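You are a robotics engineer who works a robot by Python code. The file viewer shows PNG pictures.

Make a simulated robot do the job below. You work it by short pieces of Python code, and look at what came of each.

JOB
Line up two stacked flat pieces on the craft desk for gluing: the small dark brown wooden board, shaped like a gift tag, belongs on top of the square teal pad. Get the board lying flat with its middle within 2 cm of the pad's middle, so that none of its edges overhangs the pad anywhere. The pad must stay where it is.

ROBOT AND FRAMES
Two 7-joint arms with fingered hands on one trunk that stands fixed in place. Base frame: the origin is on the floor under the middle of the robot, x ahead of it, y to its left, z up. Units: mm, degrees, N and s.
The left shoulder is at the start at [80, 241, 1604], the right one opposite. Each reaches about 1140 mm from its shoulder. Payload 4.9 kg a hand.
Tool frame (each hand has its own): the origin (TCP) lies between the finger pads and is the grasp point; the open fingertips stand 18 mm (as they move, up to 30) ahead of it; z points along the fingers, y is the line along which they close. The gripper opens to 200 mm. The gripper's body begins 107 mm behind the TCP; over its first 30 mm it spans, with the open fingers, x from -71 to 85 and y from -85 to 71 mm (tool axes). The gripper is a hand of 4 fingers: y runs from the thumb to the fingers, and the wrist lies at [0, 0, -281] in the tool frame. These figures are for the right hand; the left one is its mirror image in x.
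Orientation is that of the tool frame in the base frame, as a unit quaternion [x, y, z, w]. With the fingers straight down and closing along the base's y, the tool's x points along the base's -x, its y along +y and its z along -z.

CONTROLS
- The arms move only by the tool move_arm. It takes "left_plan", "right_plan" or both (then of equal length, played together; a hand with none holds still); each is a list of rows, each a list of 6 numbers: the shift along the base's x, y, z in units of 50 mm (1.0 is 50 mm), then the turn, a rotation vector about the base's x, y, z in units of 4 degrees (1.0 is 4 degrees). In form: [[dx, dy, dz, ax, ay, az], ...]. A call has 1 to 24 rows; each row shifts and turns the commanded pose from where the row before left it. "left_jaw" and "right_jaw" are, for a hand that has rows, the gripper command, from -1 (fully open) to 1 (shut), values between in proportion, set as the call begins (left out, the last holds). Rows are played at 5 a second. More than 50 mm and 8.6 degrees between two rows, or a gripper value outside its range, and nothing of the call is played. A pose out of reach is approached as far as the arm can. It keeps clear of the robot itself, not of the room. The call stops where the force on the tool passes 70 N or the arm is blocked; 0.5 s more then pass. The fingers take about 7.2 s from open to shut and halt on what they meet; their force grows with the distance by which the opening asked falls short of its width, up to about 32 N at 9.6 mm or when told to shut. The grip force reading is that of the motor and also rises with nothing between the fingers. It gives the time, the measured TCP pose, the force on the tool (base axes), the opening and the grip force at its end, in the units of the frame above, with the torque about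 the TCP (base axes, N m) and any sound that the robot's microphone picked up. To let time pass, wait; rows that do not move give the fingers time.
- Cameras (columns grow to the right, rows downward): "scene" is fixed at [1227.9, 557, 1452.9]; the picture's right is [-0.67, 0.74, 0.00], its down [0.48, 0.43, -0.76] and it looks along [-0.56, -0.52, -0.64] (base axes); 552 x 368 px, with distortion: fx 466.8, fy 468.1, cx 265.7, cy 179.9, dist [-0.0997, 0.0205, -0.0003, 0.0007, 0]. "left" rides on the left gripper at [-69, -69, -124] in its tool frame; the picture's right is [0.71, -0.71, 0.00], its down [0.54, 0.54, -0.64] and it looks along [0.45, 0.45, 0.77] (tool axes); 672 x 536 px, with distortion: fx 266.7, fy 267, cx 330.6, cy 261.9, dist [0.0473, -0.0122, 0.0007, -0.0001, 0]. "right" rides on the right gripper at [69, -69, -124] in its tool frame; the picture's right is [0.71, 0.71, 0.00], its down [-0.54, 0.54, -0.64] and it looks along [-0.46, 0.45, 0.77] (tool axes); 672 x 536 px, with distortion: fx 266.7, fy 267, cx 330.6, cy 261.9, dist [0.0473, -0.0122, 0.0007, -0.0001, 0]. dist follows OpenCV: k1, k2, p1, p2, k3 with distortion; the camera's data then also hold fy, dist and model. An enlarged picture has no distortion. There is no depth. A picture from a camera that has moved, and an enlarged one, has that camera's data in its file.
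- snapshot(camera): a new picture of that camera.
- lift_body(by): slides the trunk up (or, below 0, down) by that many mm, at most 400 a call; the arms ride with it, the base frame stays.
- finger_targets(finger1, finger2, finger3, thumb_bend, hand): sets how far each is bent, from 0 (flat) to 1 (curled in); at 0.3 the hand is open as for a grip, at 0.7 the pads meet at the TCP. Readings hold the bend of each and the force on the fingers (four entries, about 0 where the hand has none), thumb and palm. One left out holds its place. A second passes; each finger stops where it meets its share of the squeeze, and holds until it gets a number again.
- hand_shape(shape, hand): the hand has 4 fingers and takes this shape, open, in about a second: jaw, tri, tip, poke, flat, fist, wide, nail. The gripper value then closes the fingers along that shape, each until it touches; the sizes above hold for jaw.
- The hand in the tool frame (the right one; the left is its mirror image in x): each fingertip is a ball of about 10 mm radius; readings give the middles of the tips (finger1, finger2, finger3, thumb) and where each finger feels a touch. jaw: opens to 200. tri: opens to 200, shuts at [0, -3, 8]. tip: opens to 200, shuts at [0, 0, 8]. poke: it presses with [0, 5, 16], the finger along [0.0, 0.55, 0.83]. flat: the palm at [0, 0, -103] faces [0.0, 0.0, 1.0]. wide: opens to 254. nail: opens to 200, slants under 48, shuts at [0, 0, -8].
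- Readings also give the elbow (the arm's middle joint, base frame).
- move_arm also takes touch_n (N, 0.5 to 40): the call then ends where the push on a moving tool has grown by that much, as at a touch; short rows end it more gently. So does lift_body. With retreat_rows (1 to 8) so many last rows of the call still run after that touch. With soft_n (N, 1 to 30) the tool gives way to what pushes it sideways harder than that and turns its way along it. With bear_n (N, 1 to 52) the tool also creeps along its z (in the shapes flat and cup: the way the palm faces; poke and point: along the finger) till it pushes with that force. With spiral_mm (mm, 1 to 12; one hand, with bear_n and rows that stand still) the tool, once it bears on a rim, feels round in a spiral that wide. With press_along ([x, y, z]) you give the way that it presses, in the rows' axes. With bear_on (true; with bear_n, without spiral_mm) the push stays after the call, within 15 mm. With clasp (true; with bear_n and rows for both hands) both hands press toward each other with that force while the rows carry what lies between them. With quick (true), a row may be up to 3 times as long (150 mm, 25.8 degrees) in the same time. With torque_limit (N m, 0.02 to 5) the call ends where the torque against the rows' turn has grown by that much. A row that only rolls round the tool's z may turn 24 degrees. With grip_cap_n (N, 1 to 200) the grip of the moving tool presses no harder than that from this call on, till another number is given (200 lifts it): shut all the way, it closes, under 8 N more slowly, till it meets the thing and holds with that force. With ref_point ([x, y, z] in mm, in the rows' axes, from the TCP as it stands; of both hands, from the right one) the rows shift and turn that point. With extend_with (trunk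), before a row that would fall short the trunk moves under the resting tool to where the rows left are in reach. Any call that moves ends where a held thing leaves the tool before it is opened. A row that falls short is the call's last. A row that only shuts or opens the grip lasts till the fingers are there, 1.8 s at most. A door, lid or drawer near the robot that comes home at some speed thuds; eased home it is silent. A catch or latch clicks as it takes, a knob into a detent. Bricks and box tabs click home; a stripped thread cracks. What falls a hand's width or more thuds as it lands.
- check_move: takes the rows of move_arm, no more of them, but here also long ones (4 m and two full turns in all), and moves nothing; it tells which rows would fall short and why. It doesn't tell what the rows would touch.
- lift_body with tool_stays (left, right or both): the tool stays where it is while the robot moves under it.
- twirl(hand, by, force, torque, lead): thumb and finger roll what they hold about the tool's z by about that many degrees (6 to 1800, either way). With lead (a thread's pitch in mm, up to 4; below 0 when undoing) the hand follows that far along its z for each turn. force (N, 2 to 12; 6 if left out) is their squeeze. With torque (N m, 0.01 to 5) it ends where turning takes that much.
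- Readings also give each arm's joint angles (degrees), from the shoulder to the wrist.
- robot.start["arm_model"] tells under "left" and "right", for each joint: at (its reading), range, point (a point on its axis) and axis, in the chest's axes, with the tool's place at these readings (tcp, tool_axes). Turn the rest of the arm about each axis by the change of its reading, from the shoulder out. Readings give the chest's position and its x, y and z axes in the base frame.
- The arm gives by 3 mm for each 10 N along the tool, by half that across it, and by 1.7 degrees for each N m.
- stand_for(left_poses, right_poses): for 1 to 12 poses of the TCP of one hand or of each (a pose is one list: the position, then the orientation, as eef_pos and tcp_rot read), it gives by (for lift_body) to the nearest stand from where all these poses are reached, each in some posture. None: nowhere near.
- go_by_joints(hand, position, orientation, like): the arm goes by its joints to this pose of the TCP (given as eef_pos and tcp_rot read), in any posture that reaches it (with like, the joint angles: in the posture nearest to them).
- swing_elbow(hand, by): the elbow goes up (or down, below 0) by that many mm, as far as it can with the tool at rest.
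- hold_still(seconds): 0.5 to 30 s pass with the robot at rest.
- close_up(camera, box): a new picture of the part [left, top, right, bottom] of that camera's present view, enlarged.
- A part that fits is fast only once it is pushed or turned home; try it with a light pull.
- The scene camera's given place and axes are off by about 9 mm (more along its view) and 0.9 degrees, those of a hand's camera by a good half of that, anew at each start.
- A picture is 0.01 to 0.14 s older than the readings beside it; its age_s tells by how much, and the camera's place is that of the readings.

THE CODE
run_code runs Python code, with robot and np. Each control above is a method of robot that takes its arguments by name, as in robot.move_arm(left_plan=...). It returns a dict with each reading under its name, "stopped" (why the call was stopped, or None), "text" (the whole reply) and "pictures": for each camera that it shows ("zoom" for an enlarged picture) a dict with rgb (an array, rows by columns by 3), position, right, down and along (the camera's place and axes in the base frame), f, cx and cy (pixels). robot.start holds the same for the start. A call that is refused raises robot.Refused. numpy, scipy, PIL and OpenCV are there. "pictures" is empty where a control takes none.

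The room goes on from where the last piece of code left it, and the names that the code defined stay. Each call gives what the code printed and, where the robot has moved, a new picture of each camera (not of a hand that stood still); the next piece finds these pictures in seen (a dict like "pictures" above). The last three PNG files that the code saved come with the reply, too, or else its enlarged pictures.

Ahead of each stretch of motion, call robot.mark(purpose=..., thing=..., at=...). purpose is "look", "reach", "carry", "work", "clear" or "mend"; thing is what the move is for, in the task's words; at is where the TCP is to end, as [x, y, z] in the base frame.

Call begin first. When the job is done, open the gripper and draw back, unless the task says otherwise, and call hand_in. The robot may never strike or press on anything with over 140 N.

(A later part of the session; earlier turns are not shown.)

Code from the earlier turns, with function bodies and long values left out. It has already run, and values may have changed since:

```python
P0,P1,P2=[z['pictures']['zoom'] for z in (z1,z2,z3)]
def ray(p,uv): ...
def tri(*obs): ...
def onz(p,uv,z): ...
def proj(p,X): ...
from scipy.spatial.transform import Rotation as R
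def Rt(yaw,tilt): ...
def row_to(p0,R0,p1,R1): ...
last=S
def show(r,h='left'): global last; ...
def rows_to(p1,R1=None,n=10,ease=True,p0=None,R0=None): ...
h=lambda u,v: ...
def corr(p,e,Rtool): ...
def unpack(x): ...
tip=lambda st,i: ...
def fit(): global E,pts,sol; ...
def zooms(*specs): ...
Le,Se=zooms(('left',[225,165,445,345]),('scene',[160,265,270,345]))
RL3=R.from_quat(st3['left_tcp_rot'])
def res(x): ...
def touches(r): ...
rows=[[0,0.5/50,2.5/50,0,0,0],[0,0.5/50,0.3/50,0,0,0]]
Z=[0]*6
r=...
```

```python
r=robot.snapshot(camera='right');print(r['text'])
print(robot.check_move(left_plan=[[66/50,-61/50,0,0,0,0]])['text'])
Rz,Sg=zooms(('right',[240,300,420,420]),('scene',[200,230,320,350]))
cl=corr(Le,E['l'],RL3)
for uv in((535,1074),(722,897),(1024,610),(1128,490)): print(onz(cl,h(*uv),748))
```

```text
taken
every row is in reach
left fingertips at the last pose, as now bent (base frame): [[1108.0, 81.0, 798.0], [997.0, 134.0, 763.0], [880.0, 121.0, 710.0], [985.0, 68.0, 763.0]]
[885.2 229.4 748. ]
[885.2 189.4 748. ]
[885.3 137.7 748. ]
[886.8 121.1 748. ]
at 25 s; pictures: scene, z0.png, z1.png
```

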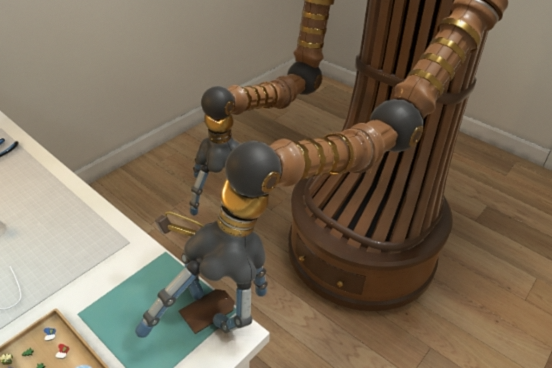

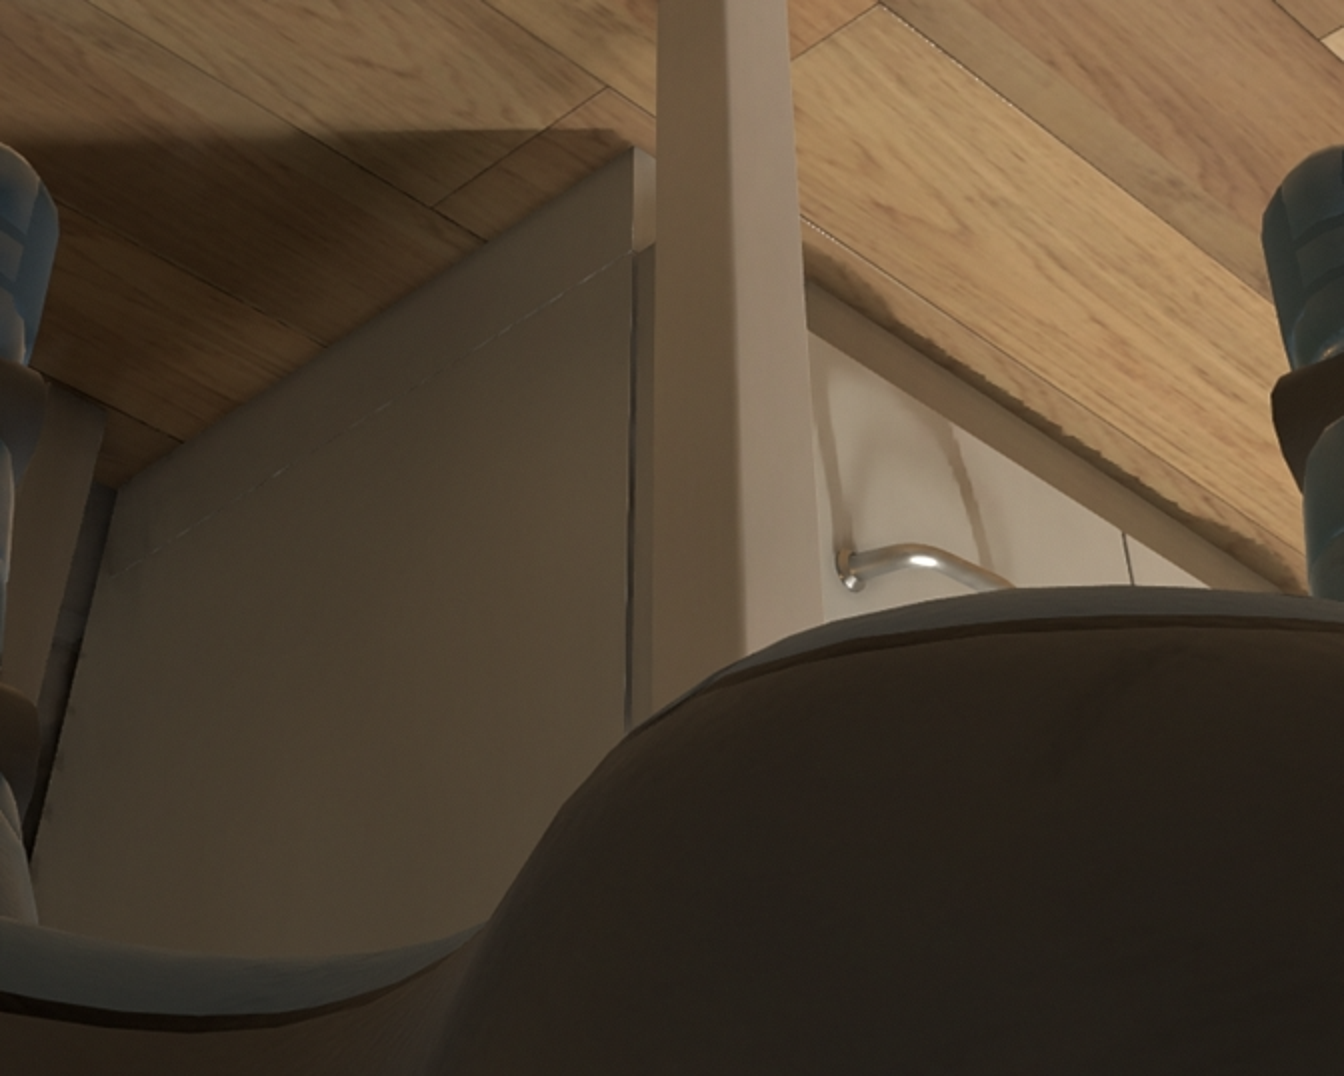

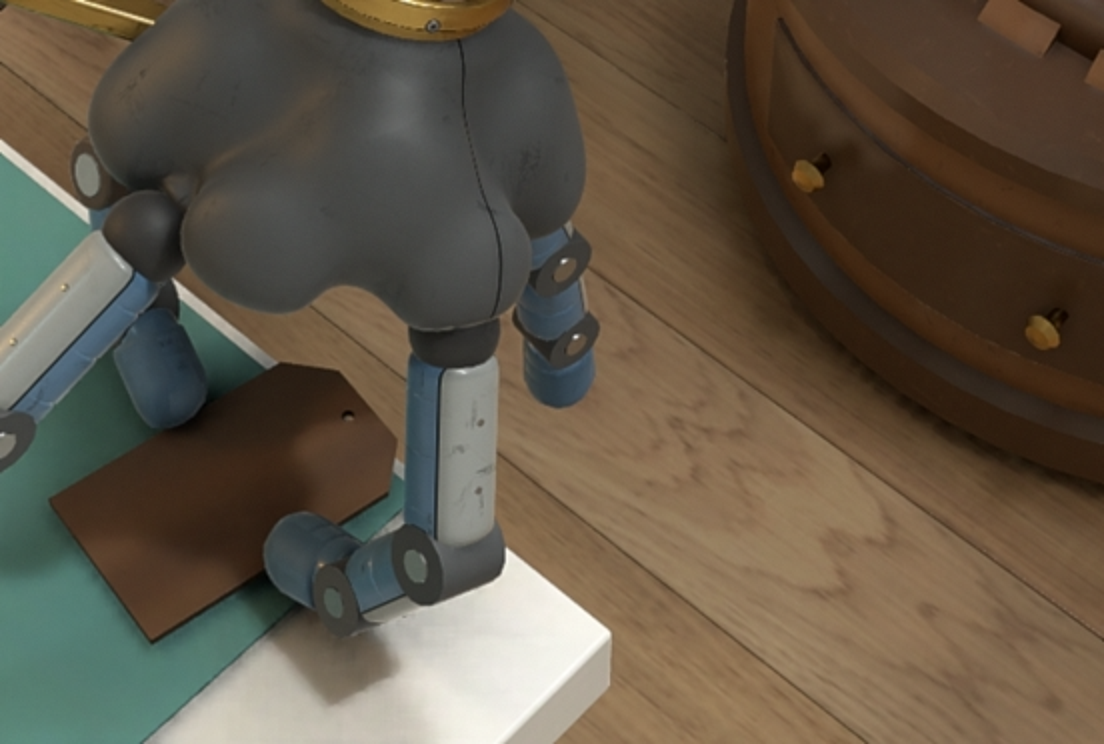

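```python
robot.mark(purpose='carry',thing='dark brown wooden board',at=[990,100,758.5])
r=robot.finger_targets(finger3=0,hand='left');show(r);touches(r)
print(robot.check_move(left_plan=[[64/50,-61/50,0,0,0,0]])['text'])
```

```text
stopped: None t 26.3
  eef_pos [926.8, 161.5, 758.0]
  tcp_rot [0.083, 0.98, -0.018, 0.182]
  ft_force [0.6, -0.6, 2.8]
  moment [-0.05, 0.02, 0.0]
  opening 110.8
  grasp_force 4.9
  bend [0.23, 0.65, 0.2, 0.55]
  finger forces [0.0, 3.8, 0.0, 0.0, 5.9, 0.0]
  fingertips [[-121.6, -0.4, 4.5], [0.3, 32.6, -6.9], [125.9, 0.1, 1.8], [0.1, -34.5, -7.1]]
  joint angles [-5.2, 44.9, 1.0, 65.6, 1.5, -89.3, 84.9]
  chest [5.8, -0.5, 1204.4]
  + left_mean force [0.33, -0.33, 2.66]
  + left_touch [None, [4.1, 26.7, 2.2], None, [1.8, -28.7, 3.4]]
  + right_mean force [-0.12, -0.2, 0.17]
touch 1 [928.3 188.3 754.3]
touch 3 [921.5 133.3 754.3]
every row is in reach
left fingertips at the last pose, as now bent (base frame): [[1104.0, 81.0, 796.0], [995.0, 134.0, 763.0], [877.0, 121.0, 710.0], [983.0, 68.0, 763.0]]
at 26 s; pictures: scene, left
```

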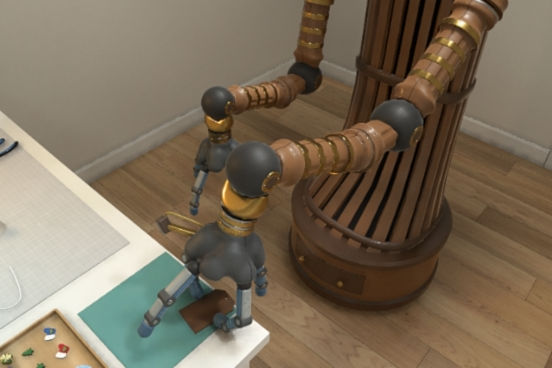

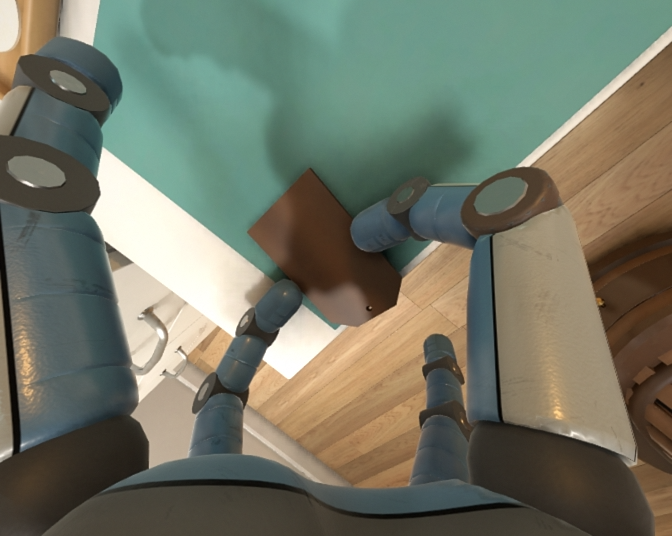

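```python
st4=last
robot.mark(purpose='carry',thing='dark brown wooden board',at=[986,100,758.5])
r=robot.move_arm(left_plan=[[0,0,d/50,0,0,0] for d in (2,4,4,2)]);show(r);touches(r)
Lg,Sg=zooms(('left',[225,165,445,345]),('scene',[160,265,270,345]))
```

```text
stopped: None t 27.4
  eef_pos [927.6, 161.8, 767.0]
  tcp_rot [0.084, 0.98, -0.017, 0.182]
  ft_force [0.3, 0.1, -0.5]
  moment [0.02, 0.01, 0.02]
  opening 110.9
  grasp_force 3.8
  bend [0.23, 0.66, 0.18, 0.55]
  finger forces [0.0, 3.2, 0.1, 0.0, 3.2, 0.0]
  fingertips [[-121.6, -0.4, 4.5], [0.4, 32.8, -7.9], [127.9, 0.1, -1.8], [-0.6, -34.7, -6.0]]
  joint angles [-5.2, 45.4, 1.0, 66.3, 1.4, -90.5, 84.9]
  chest [6.1, -0.5, 1204.4]
  + left_touch [None, [3.9, 27.5, 0.8], None, [-0.5, -28.5, 3.6]]
  + left joints allow a turn about the tool's z of [290.0, -110.0]
touch 1 [929.  189.5 764.8]
touch 3 [924.5 133.4 763.9]
at 27 s; pictures: scene, left, z0.png, z1.png
```

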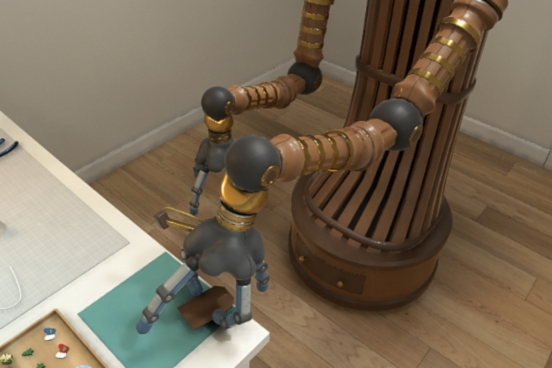

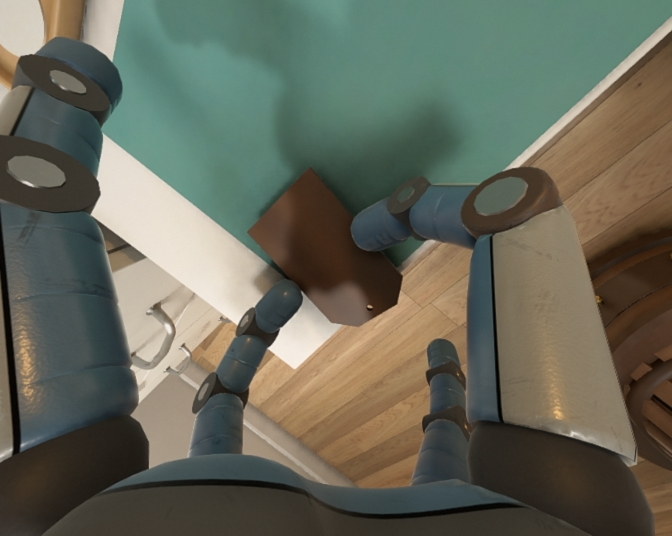

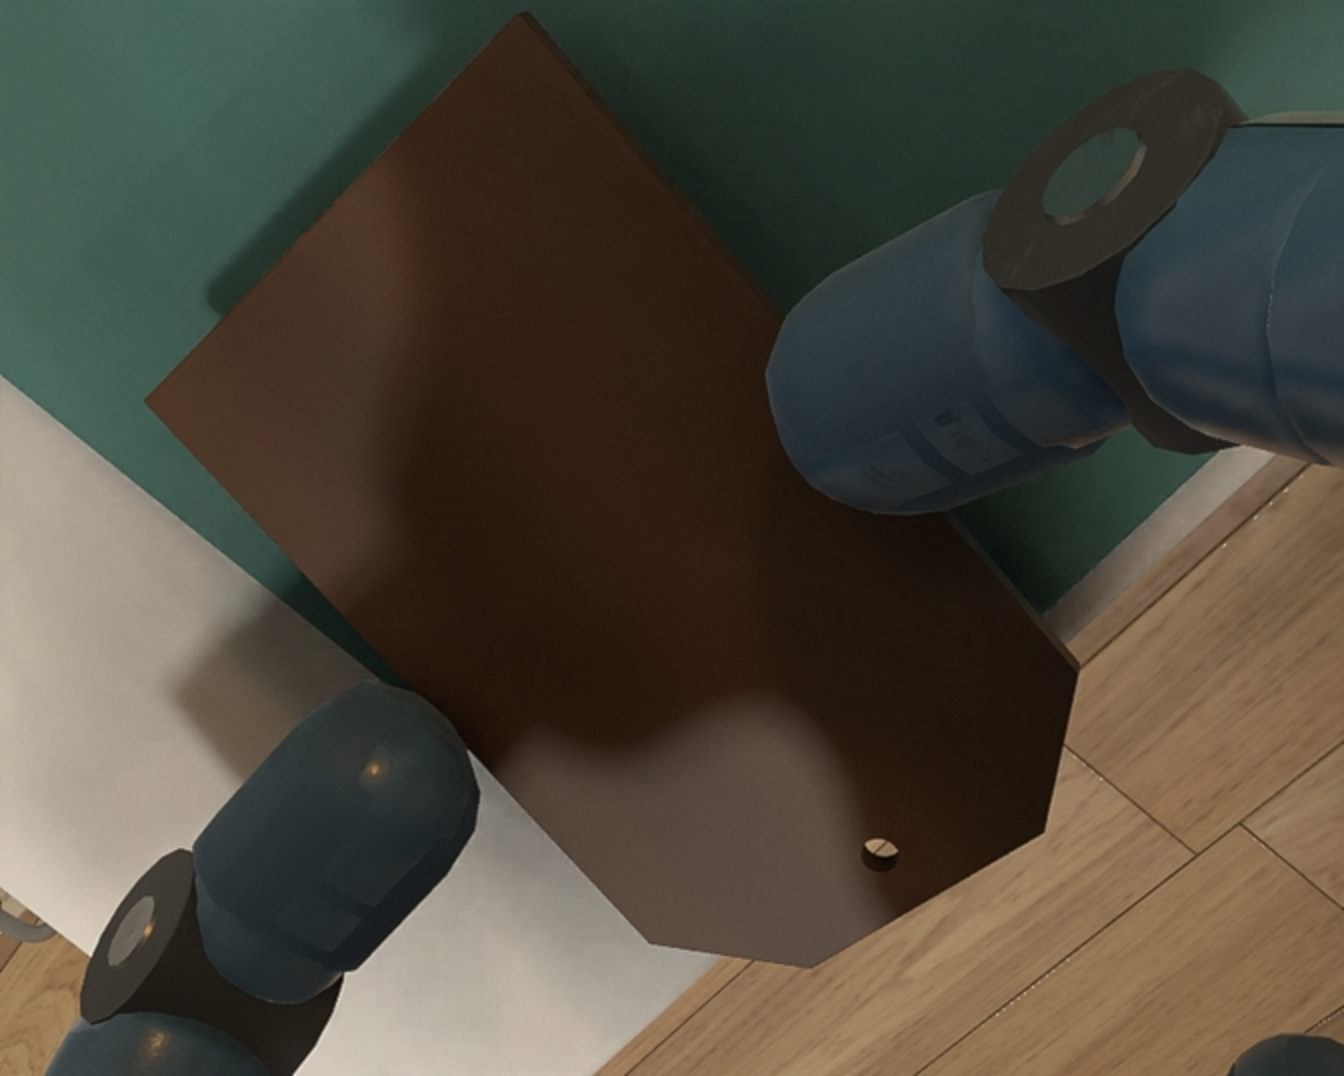

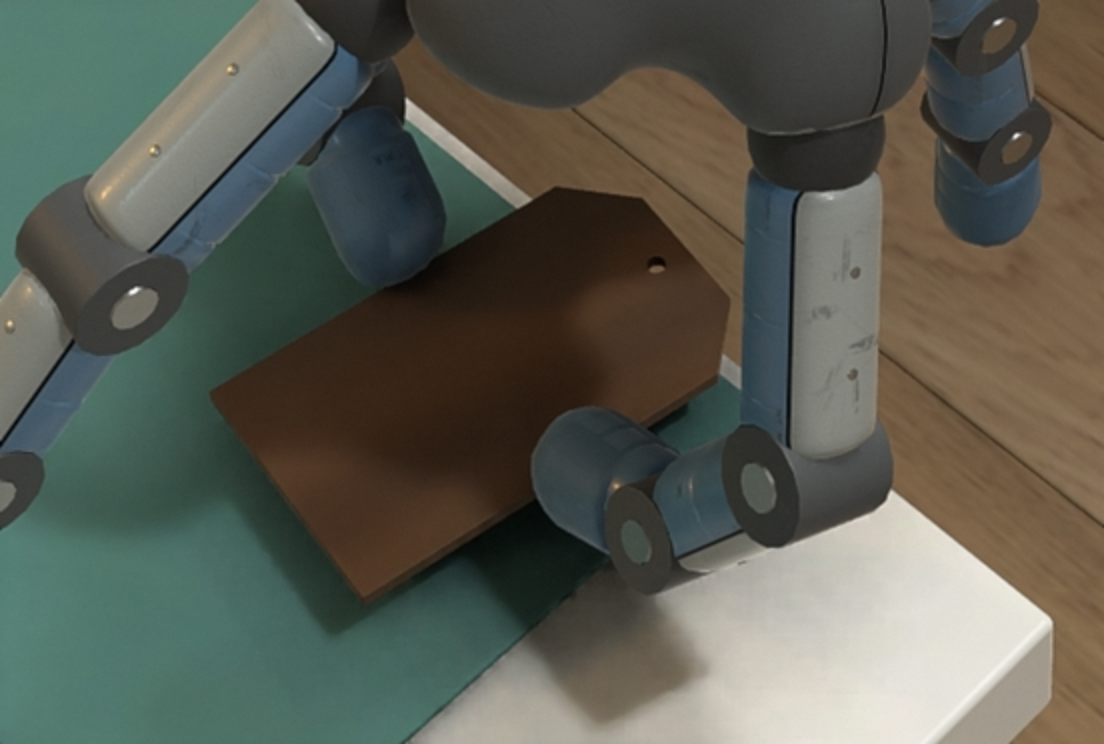

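```python
robot.mark(purpose='carry',thing='dark brown wooden board',at=[988,99,758.5])
rows=np.array(rows_to([987.5,99.2,767],None,n=12))
rows[-4:,2]=np.array([-0.6,-1.0,-1.4,-1.5])/50
rows=rows.tolist()+[[0,0,-0.9/50,0,0,0]]*9
print(robot.check_move(left_plan=rows)['text'])
r=robot.move_arm(left_plan=rows,touch_n=2.5);show(r);touches(r)
Lg,Sg=zooms(('left',[225,165,485,385]),('scene',[60,230,280,368]))
```

```text
every row is in reach
left fingertips at the last pose, as now bent (base frame): [[1100.0, 80.0, 795.0], [990.0, 132.0, 763.0], [869.0, 120.0, 711.0], [979.0, 65.0, 761.0]]
stopped: None t 33.5
  eef_pos [987.4, 98.2, 756.9]
  tcp_rot [0.084, 0.98, -0.018, 0.181]
  ft_force [-0.5, 0.5, 2.4]
  moment [-0.04, 0.04, -0.03]
  opening 110.9
  grasp_force 4.9
  bend [0.23, 0.65, 0.15, 0.55]
  finger forces [0.0, 4.1, 0.0, 0.0, 6.0, 0.0]
  fingertips [[-121.6, -0.4, 4.5], [0.4, 32.8, -7.9], [131.5, 0.3, -4.5], [-0.6, -34.7, -6.0]]
  joint angles [-8.9, 57.5, 0.6, 41.5, 0.2, -77.8, 88.7]
  chest [6.1, -0.7, 1204.4]
  + left_touch [None, [3.7, 26.3, 1.8], None, [2.1, -29.0, 3.1]]
  + left joints allow a turn about the tool's z of [280.0, -90.0]
touch 1 [989.1 124.6 753.8]
touch 3 [981.6  69.8 753.4]
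at 34 s; pictures: scene, left, z0.png, z1.png
```

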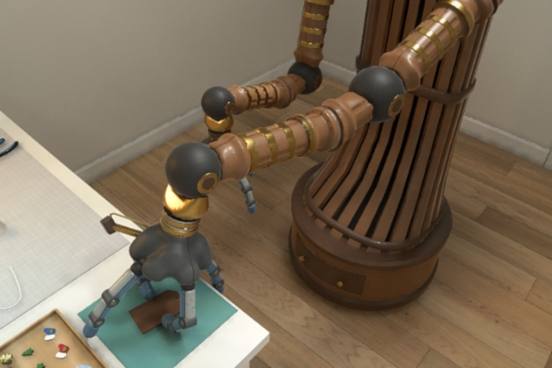

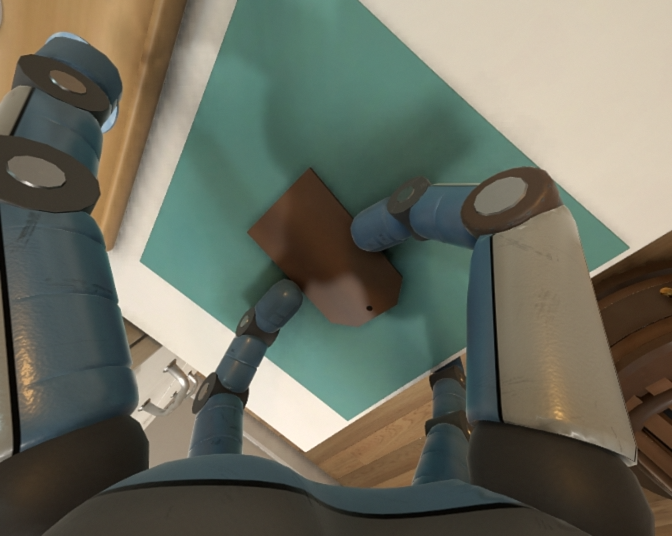

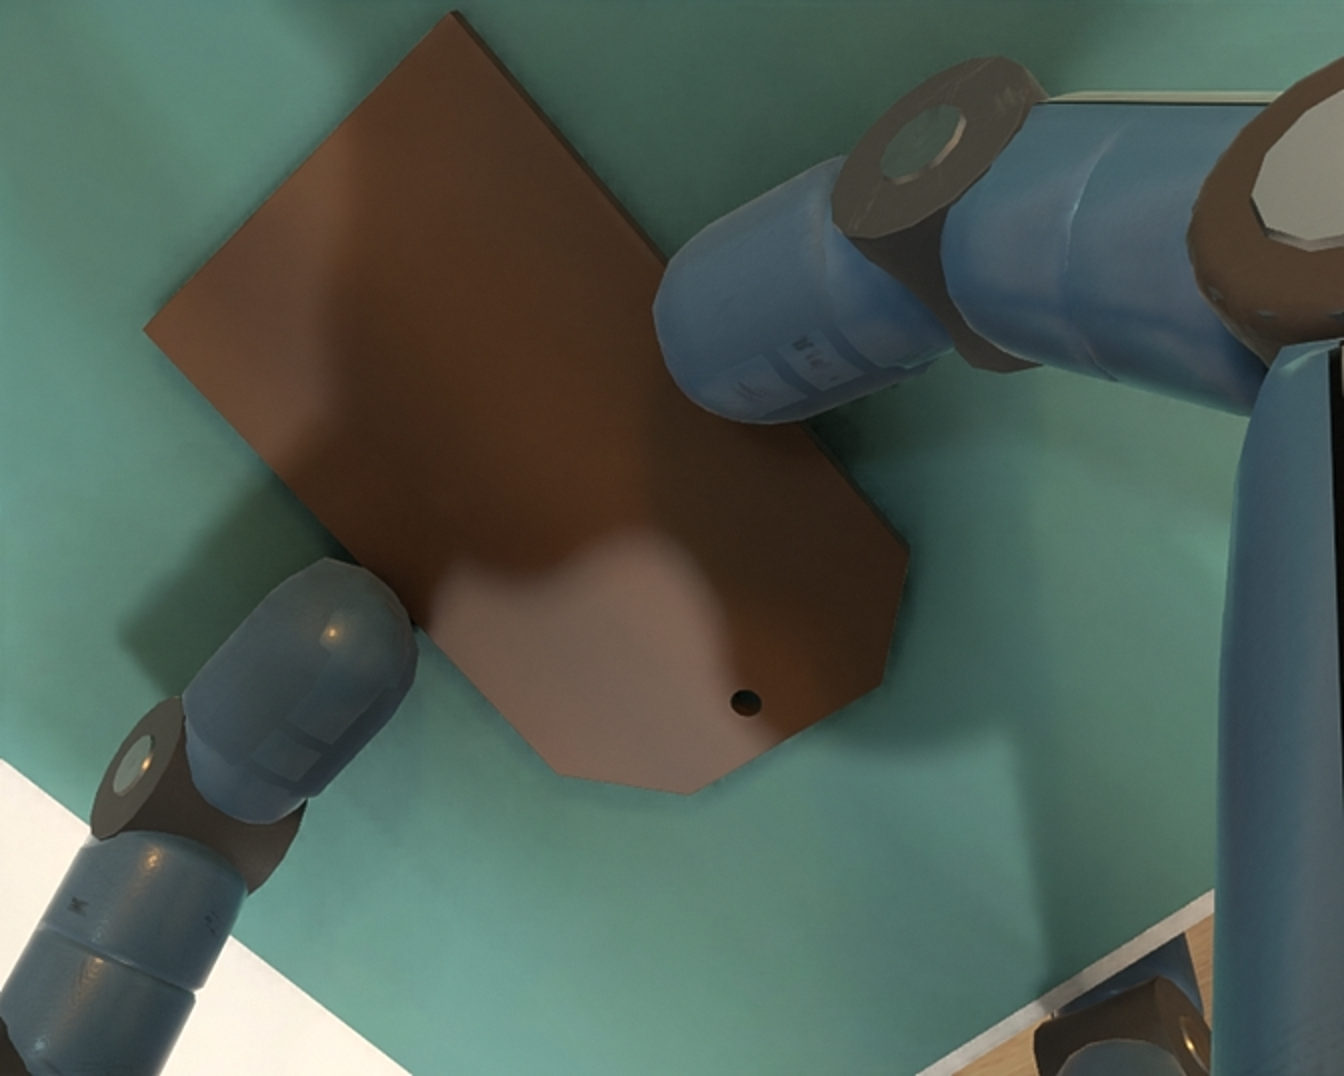

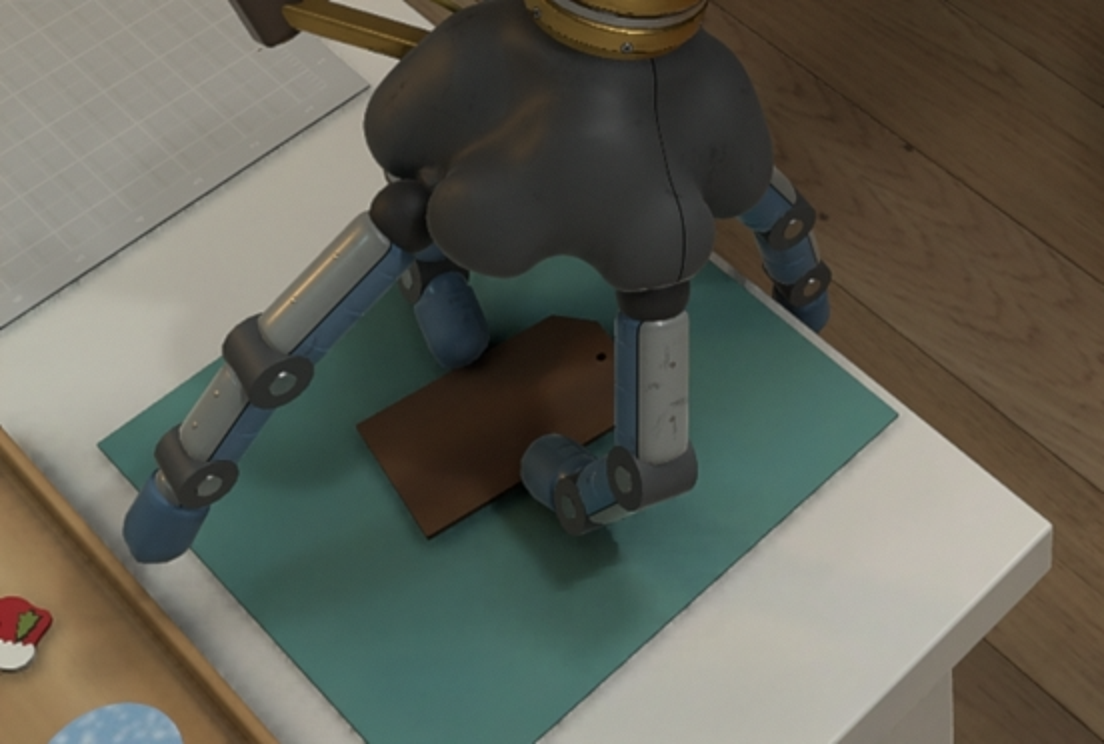

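```python
print(last['left_shape'])
robot.mark(purpose='clear',thing='dark brown wooden board',at=[850,130,900])
r=robot.move_arm(left_plan=[[0,0,d/50,0,0,0] for d in (2.2,2.8,2.5)],left_jaw=0.44);show(r);touches(r)
Lg,Sg=zooms(('left',[225,165,485,385]),('scene',[60,230,280,368]))
```

```text
fingers
stopped: None t 34.6
  eef_pos [986.9, 99.9, 761.9]
  tcp_rot [0.084, 0.98, -0.018, 0.182]
  ft_force [0.1, 0.8, -0.1]
  moment [0.0, 0.02, -0.03]
  opening 54.8
  grasp_force 0.1
  bend [0.1, 0.61, 0.0, 0.53]
  finger forces [0.1, 0.0, 0.0, 0.0, 0.0, 0.0]
  fingertips [[-137.8, 0.1, -7.2], [-0.1, 37.9, -1.6], [140.9, -0.1, -9.3], [0.3, -36.7, -4.9]]
  joint angles [-8.9, 57.5, 0.6, 42.2, 0.1, -78.5, 88.7]
  chest [6.4, -0.7, 1204.4]
  + left joints allow a turn about the tool's z of [280.0, -90.0]
at 35 s; pictures: scene, left, z0.png, z1.png
```

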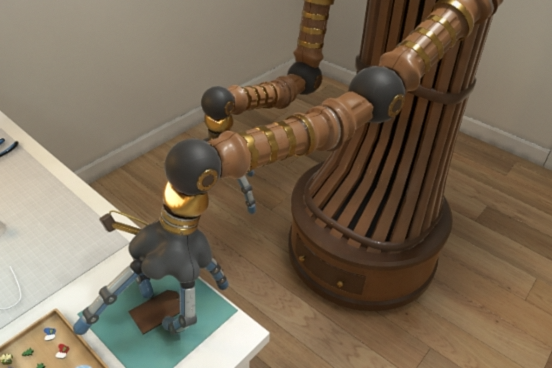

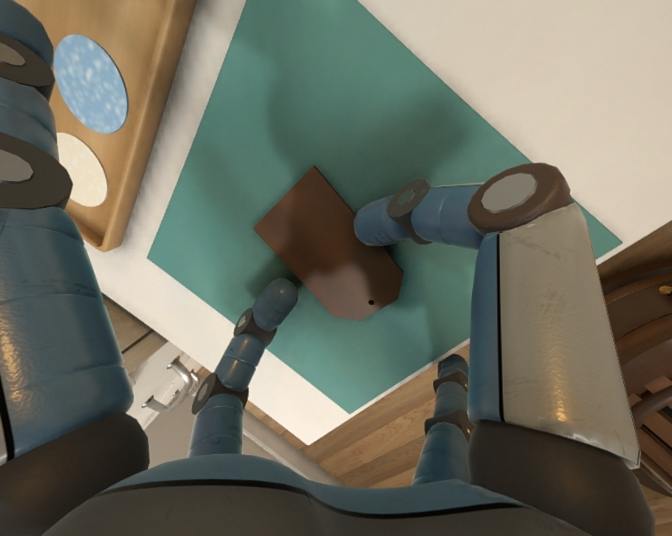

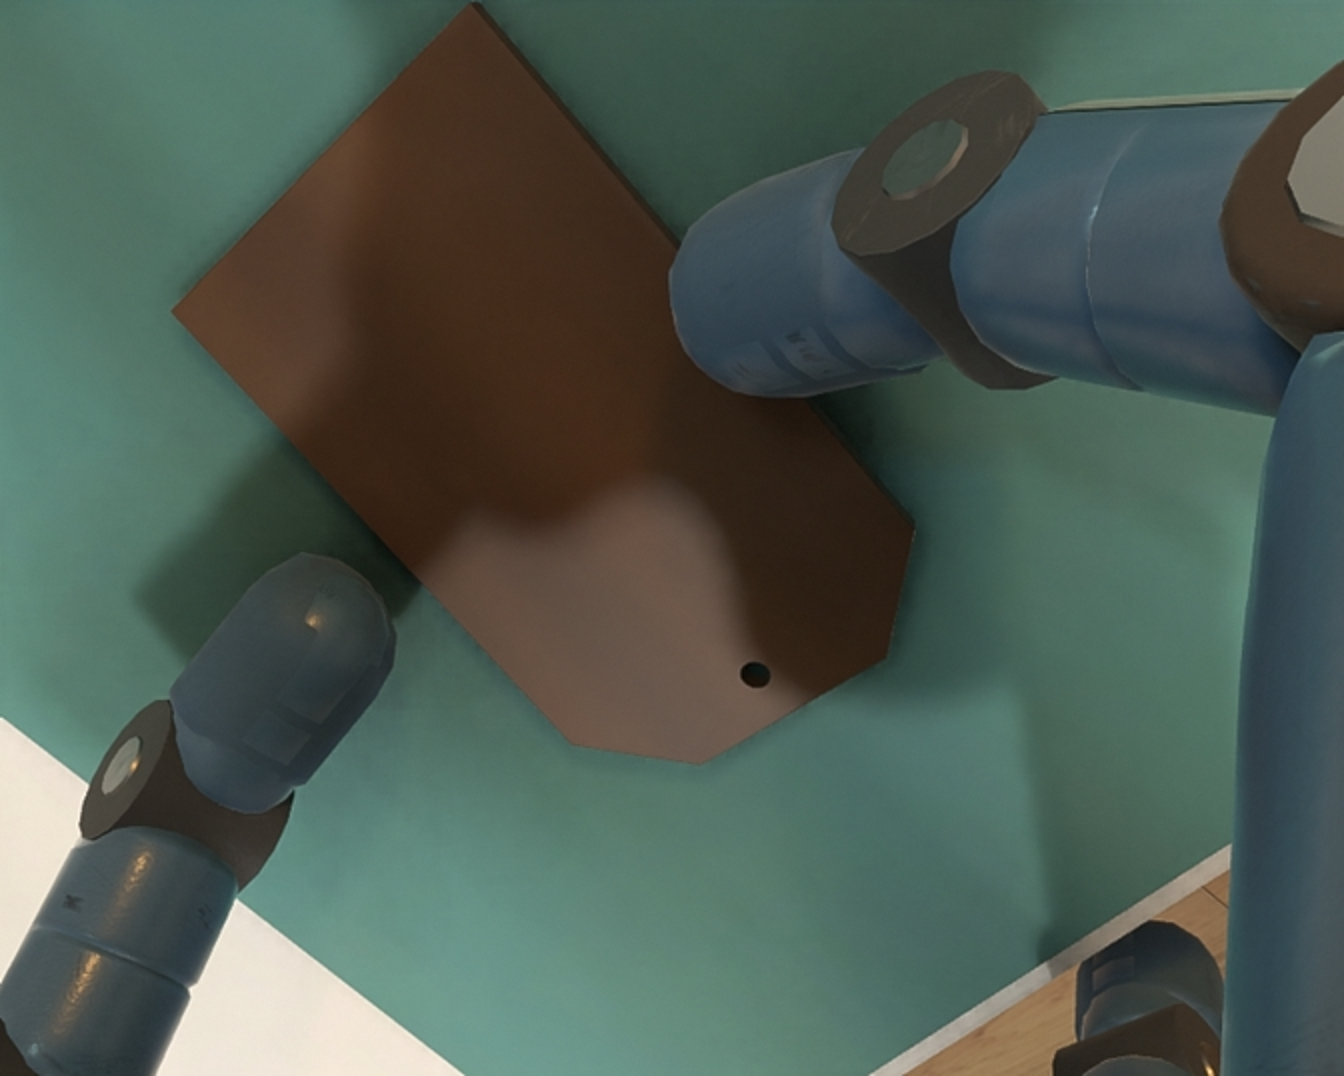

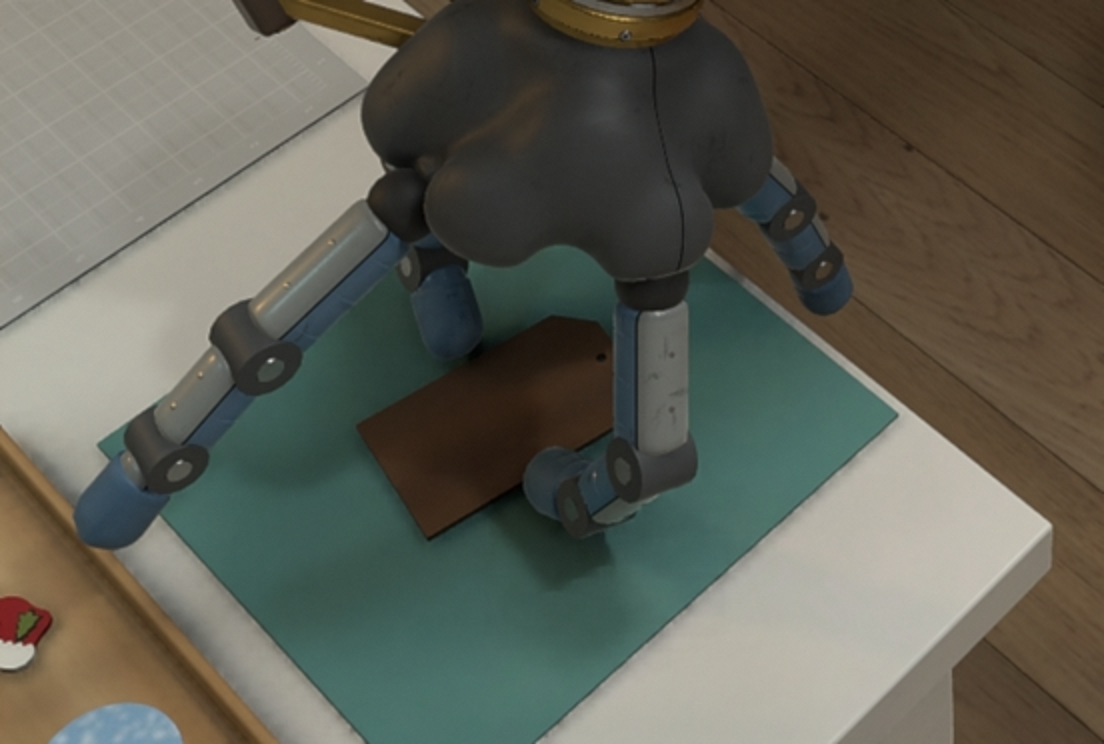

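```python
end=np.array([810,135,880.])
robot.mark(purpose='clear',thing='dark brown wooden board',at=end.tolist())
p=np.array(last['left_eef_pos']);c1=p+[0,0,100]
n=14;t=np.linspace(0,1,n+1);s=0.55*t+0.45*(1-np.cos(np.pi*t))/2
path=np.array([(1-u)**2*p+2*u*(1-u)*c1+u*u*end for u in s])
rv=(Rt(-9.8,32)*R.from_quat(last['left_tcp_rot']).inv()).as_rotvec(degrees=True)/4
rows=[list(d/50)+list(rv*w) for d,w in zip(np.diff(path,axis=0),np.diff(s**2))]
ck=robot.check_move(left_plan=rows)['text'];print(ck,np.array(rows[0])*50)
if ck.startswith('every'):
    r=robot.move_arm(left_plan=rows,left_jaw=-1);show(r)
    Sh,Si=zooms(('scene',[60,230,280,368]),('scene',[110,275,210,345]))
```

```text
every row is in reach
left fingertips at the last pose, as now bent (base frame): [[922.0, 115.0, 960.0], [816.0, 172.0, 883.0], [688.0, 156.0, 814.0], [802.0, 98.0, 884.0]] [-0.4  0.1  8.8 -0.  -0.3  0. ]
stopped: None t 37.9
  eef_pos [810.4, 134.7, 881.6]
  tcp_rot [0.082, 0.957, -0.021, 0.276]
  ft_force [0.7, 0.2, 0.1]
  moment [0.03, 0.0, 0.0]
  opening 198.9
  grasp_force 0.0
  bend [0.0, 0.3, 0.0, 0.3]
  finger forces [0.0, 0.0, 0.1, 0.1, 0.0, 0.0]
  fingertips [[-143.3, -0.1, -10.6], [0.3, 110.3, 7.7], [145.5, -0.4, -13.3], [0.1, -110.7, 7.9]]
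  joint angles [-8.4, 32.2, 0.5, 104.8, 0.5, -104.6, 88.3]
  chest [4.3, -1.1, 1204.6]
  + left joints allow a turn about the tool's z of [350.0, -170.0]
at 38 s; pictures: scene, left, z0.png, z1.png
```

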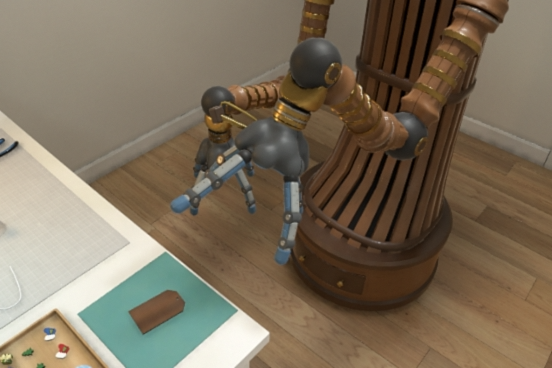

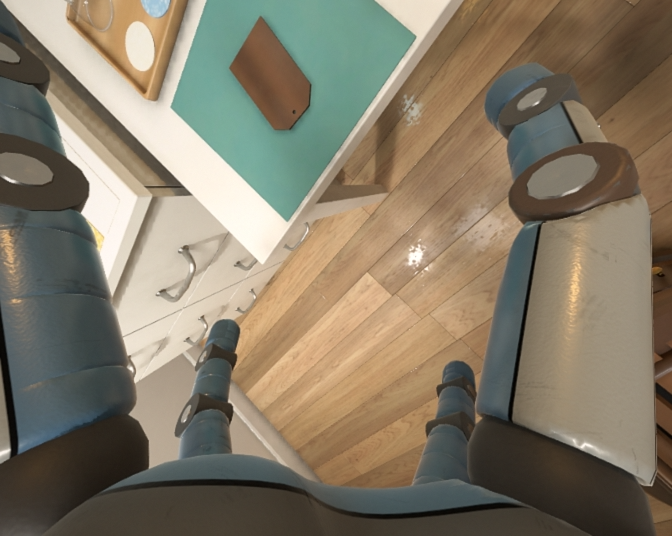

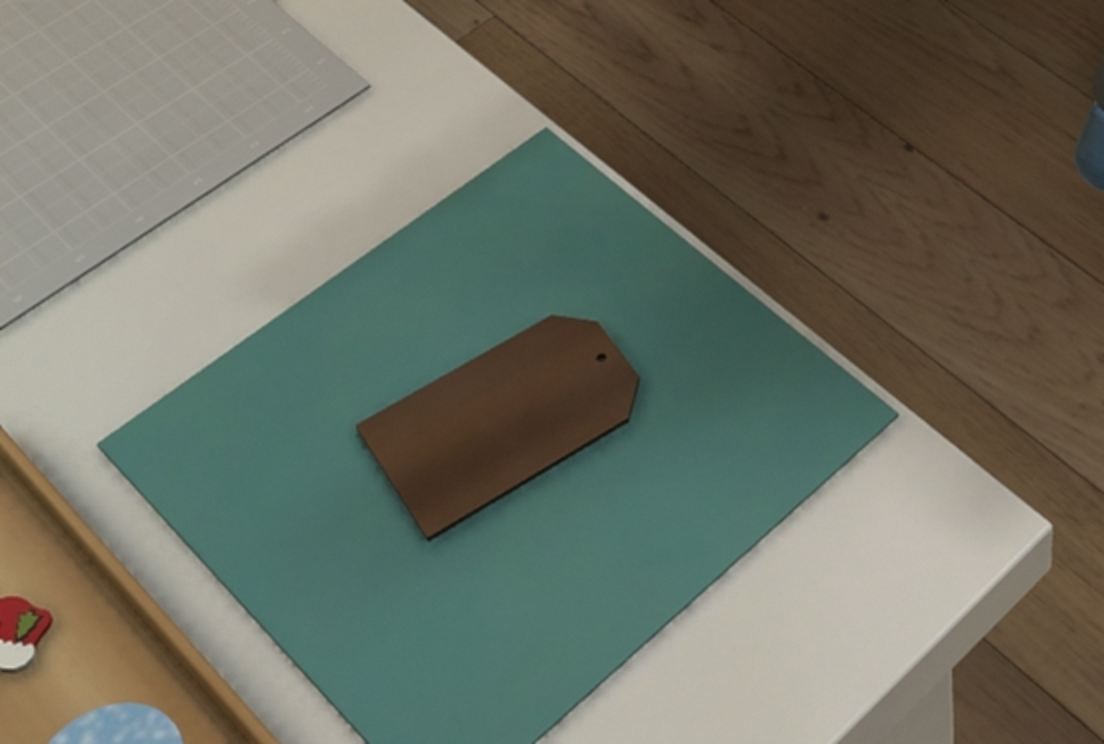

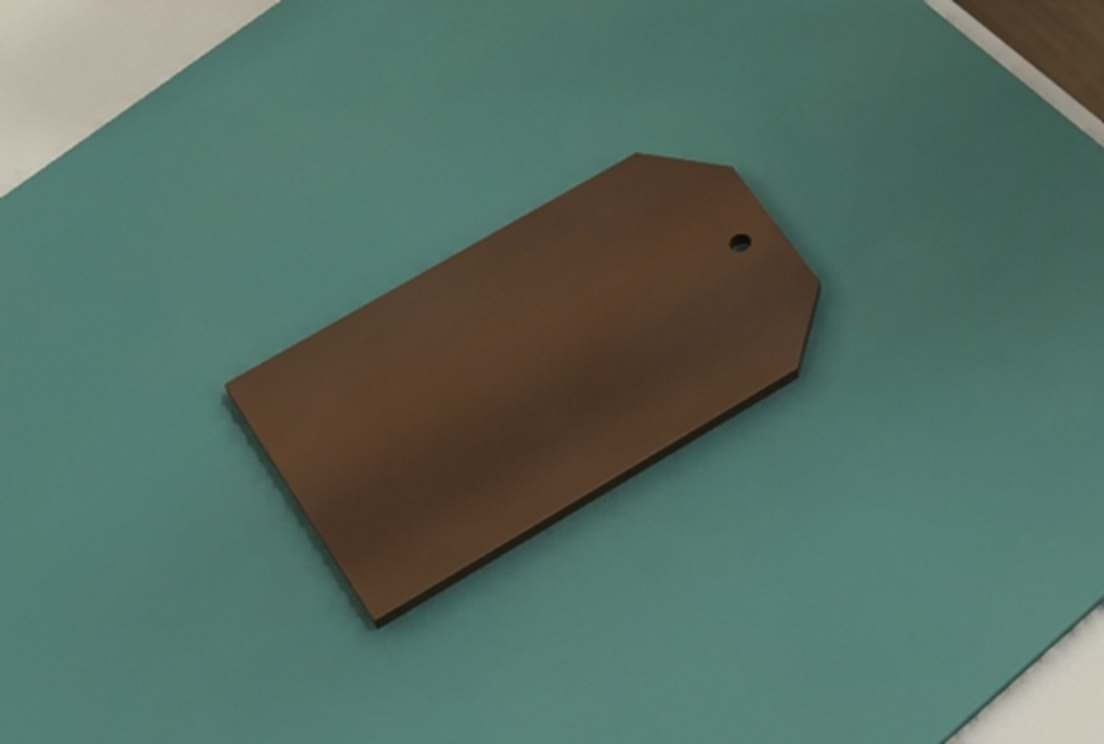

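```python
cs=corr(Si,E['s'],None);ch=corr(Sh,E['s'],None);c0=corr(P0,E['s'],None)
B=np.array([onz(cs,h(*uv),754.2) for uv in[(226,385),(377,621),(797,369),(820,285),(733,167),(637,153)]])
now=np.array([onz(ch,h(*uv),751.1) for uv in[(546,128),(898,414),(97,444)]]);was=np.array([onz(c0,h(*uv),751.1) for uv in[(545,128),(897,414),(97,444)]])
m=B[[0,1,3,4]].mean(0);pm=(now[1]+now[2])/2
print('board',m,'pad',pm,'offset',np.linalg.norm((m-pm)[:2]),'least margin',100-np.abs((B-pm)[:,:2]).max(),'pad shift',np.linalg.norm(now-was,axis=1))
```

```text
board [986.2  97.7 754.2] pad [990.9  98.9 751.1] offset 4.895797971279107 least margin 47.988320844571035 pad shift [0.4 0.4 0. ]
at 38 s; pictures: none, as the robot has not moved
```

Request:
hand_in()

```text
Handed in.
```

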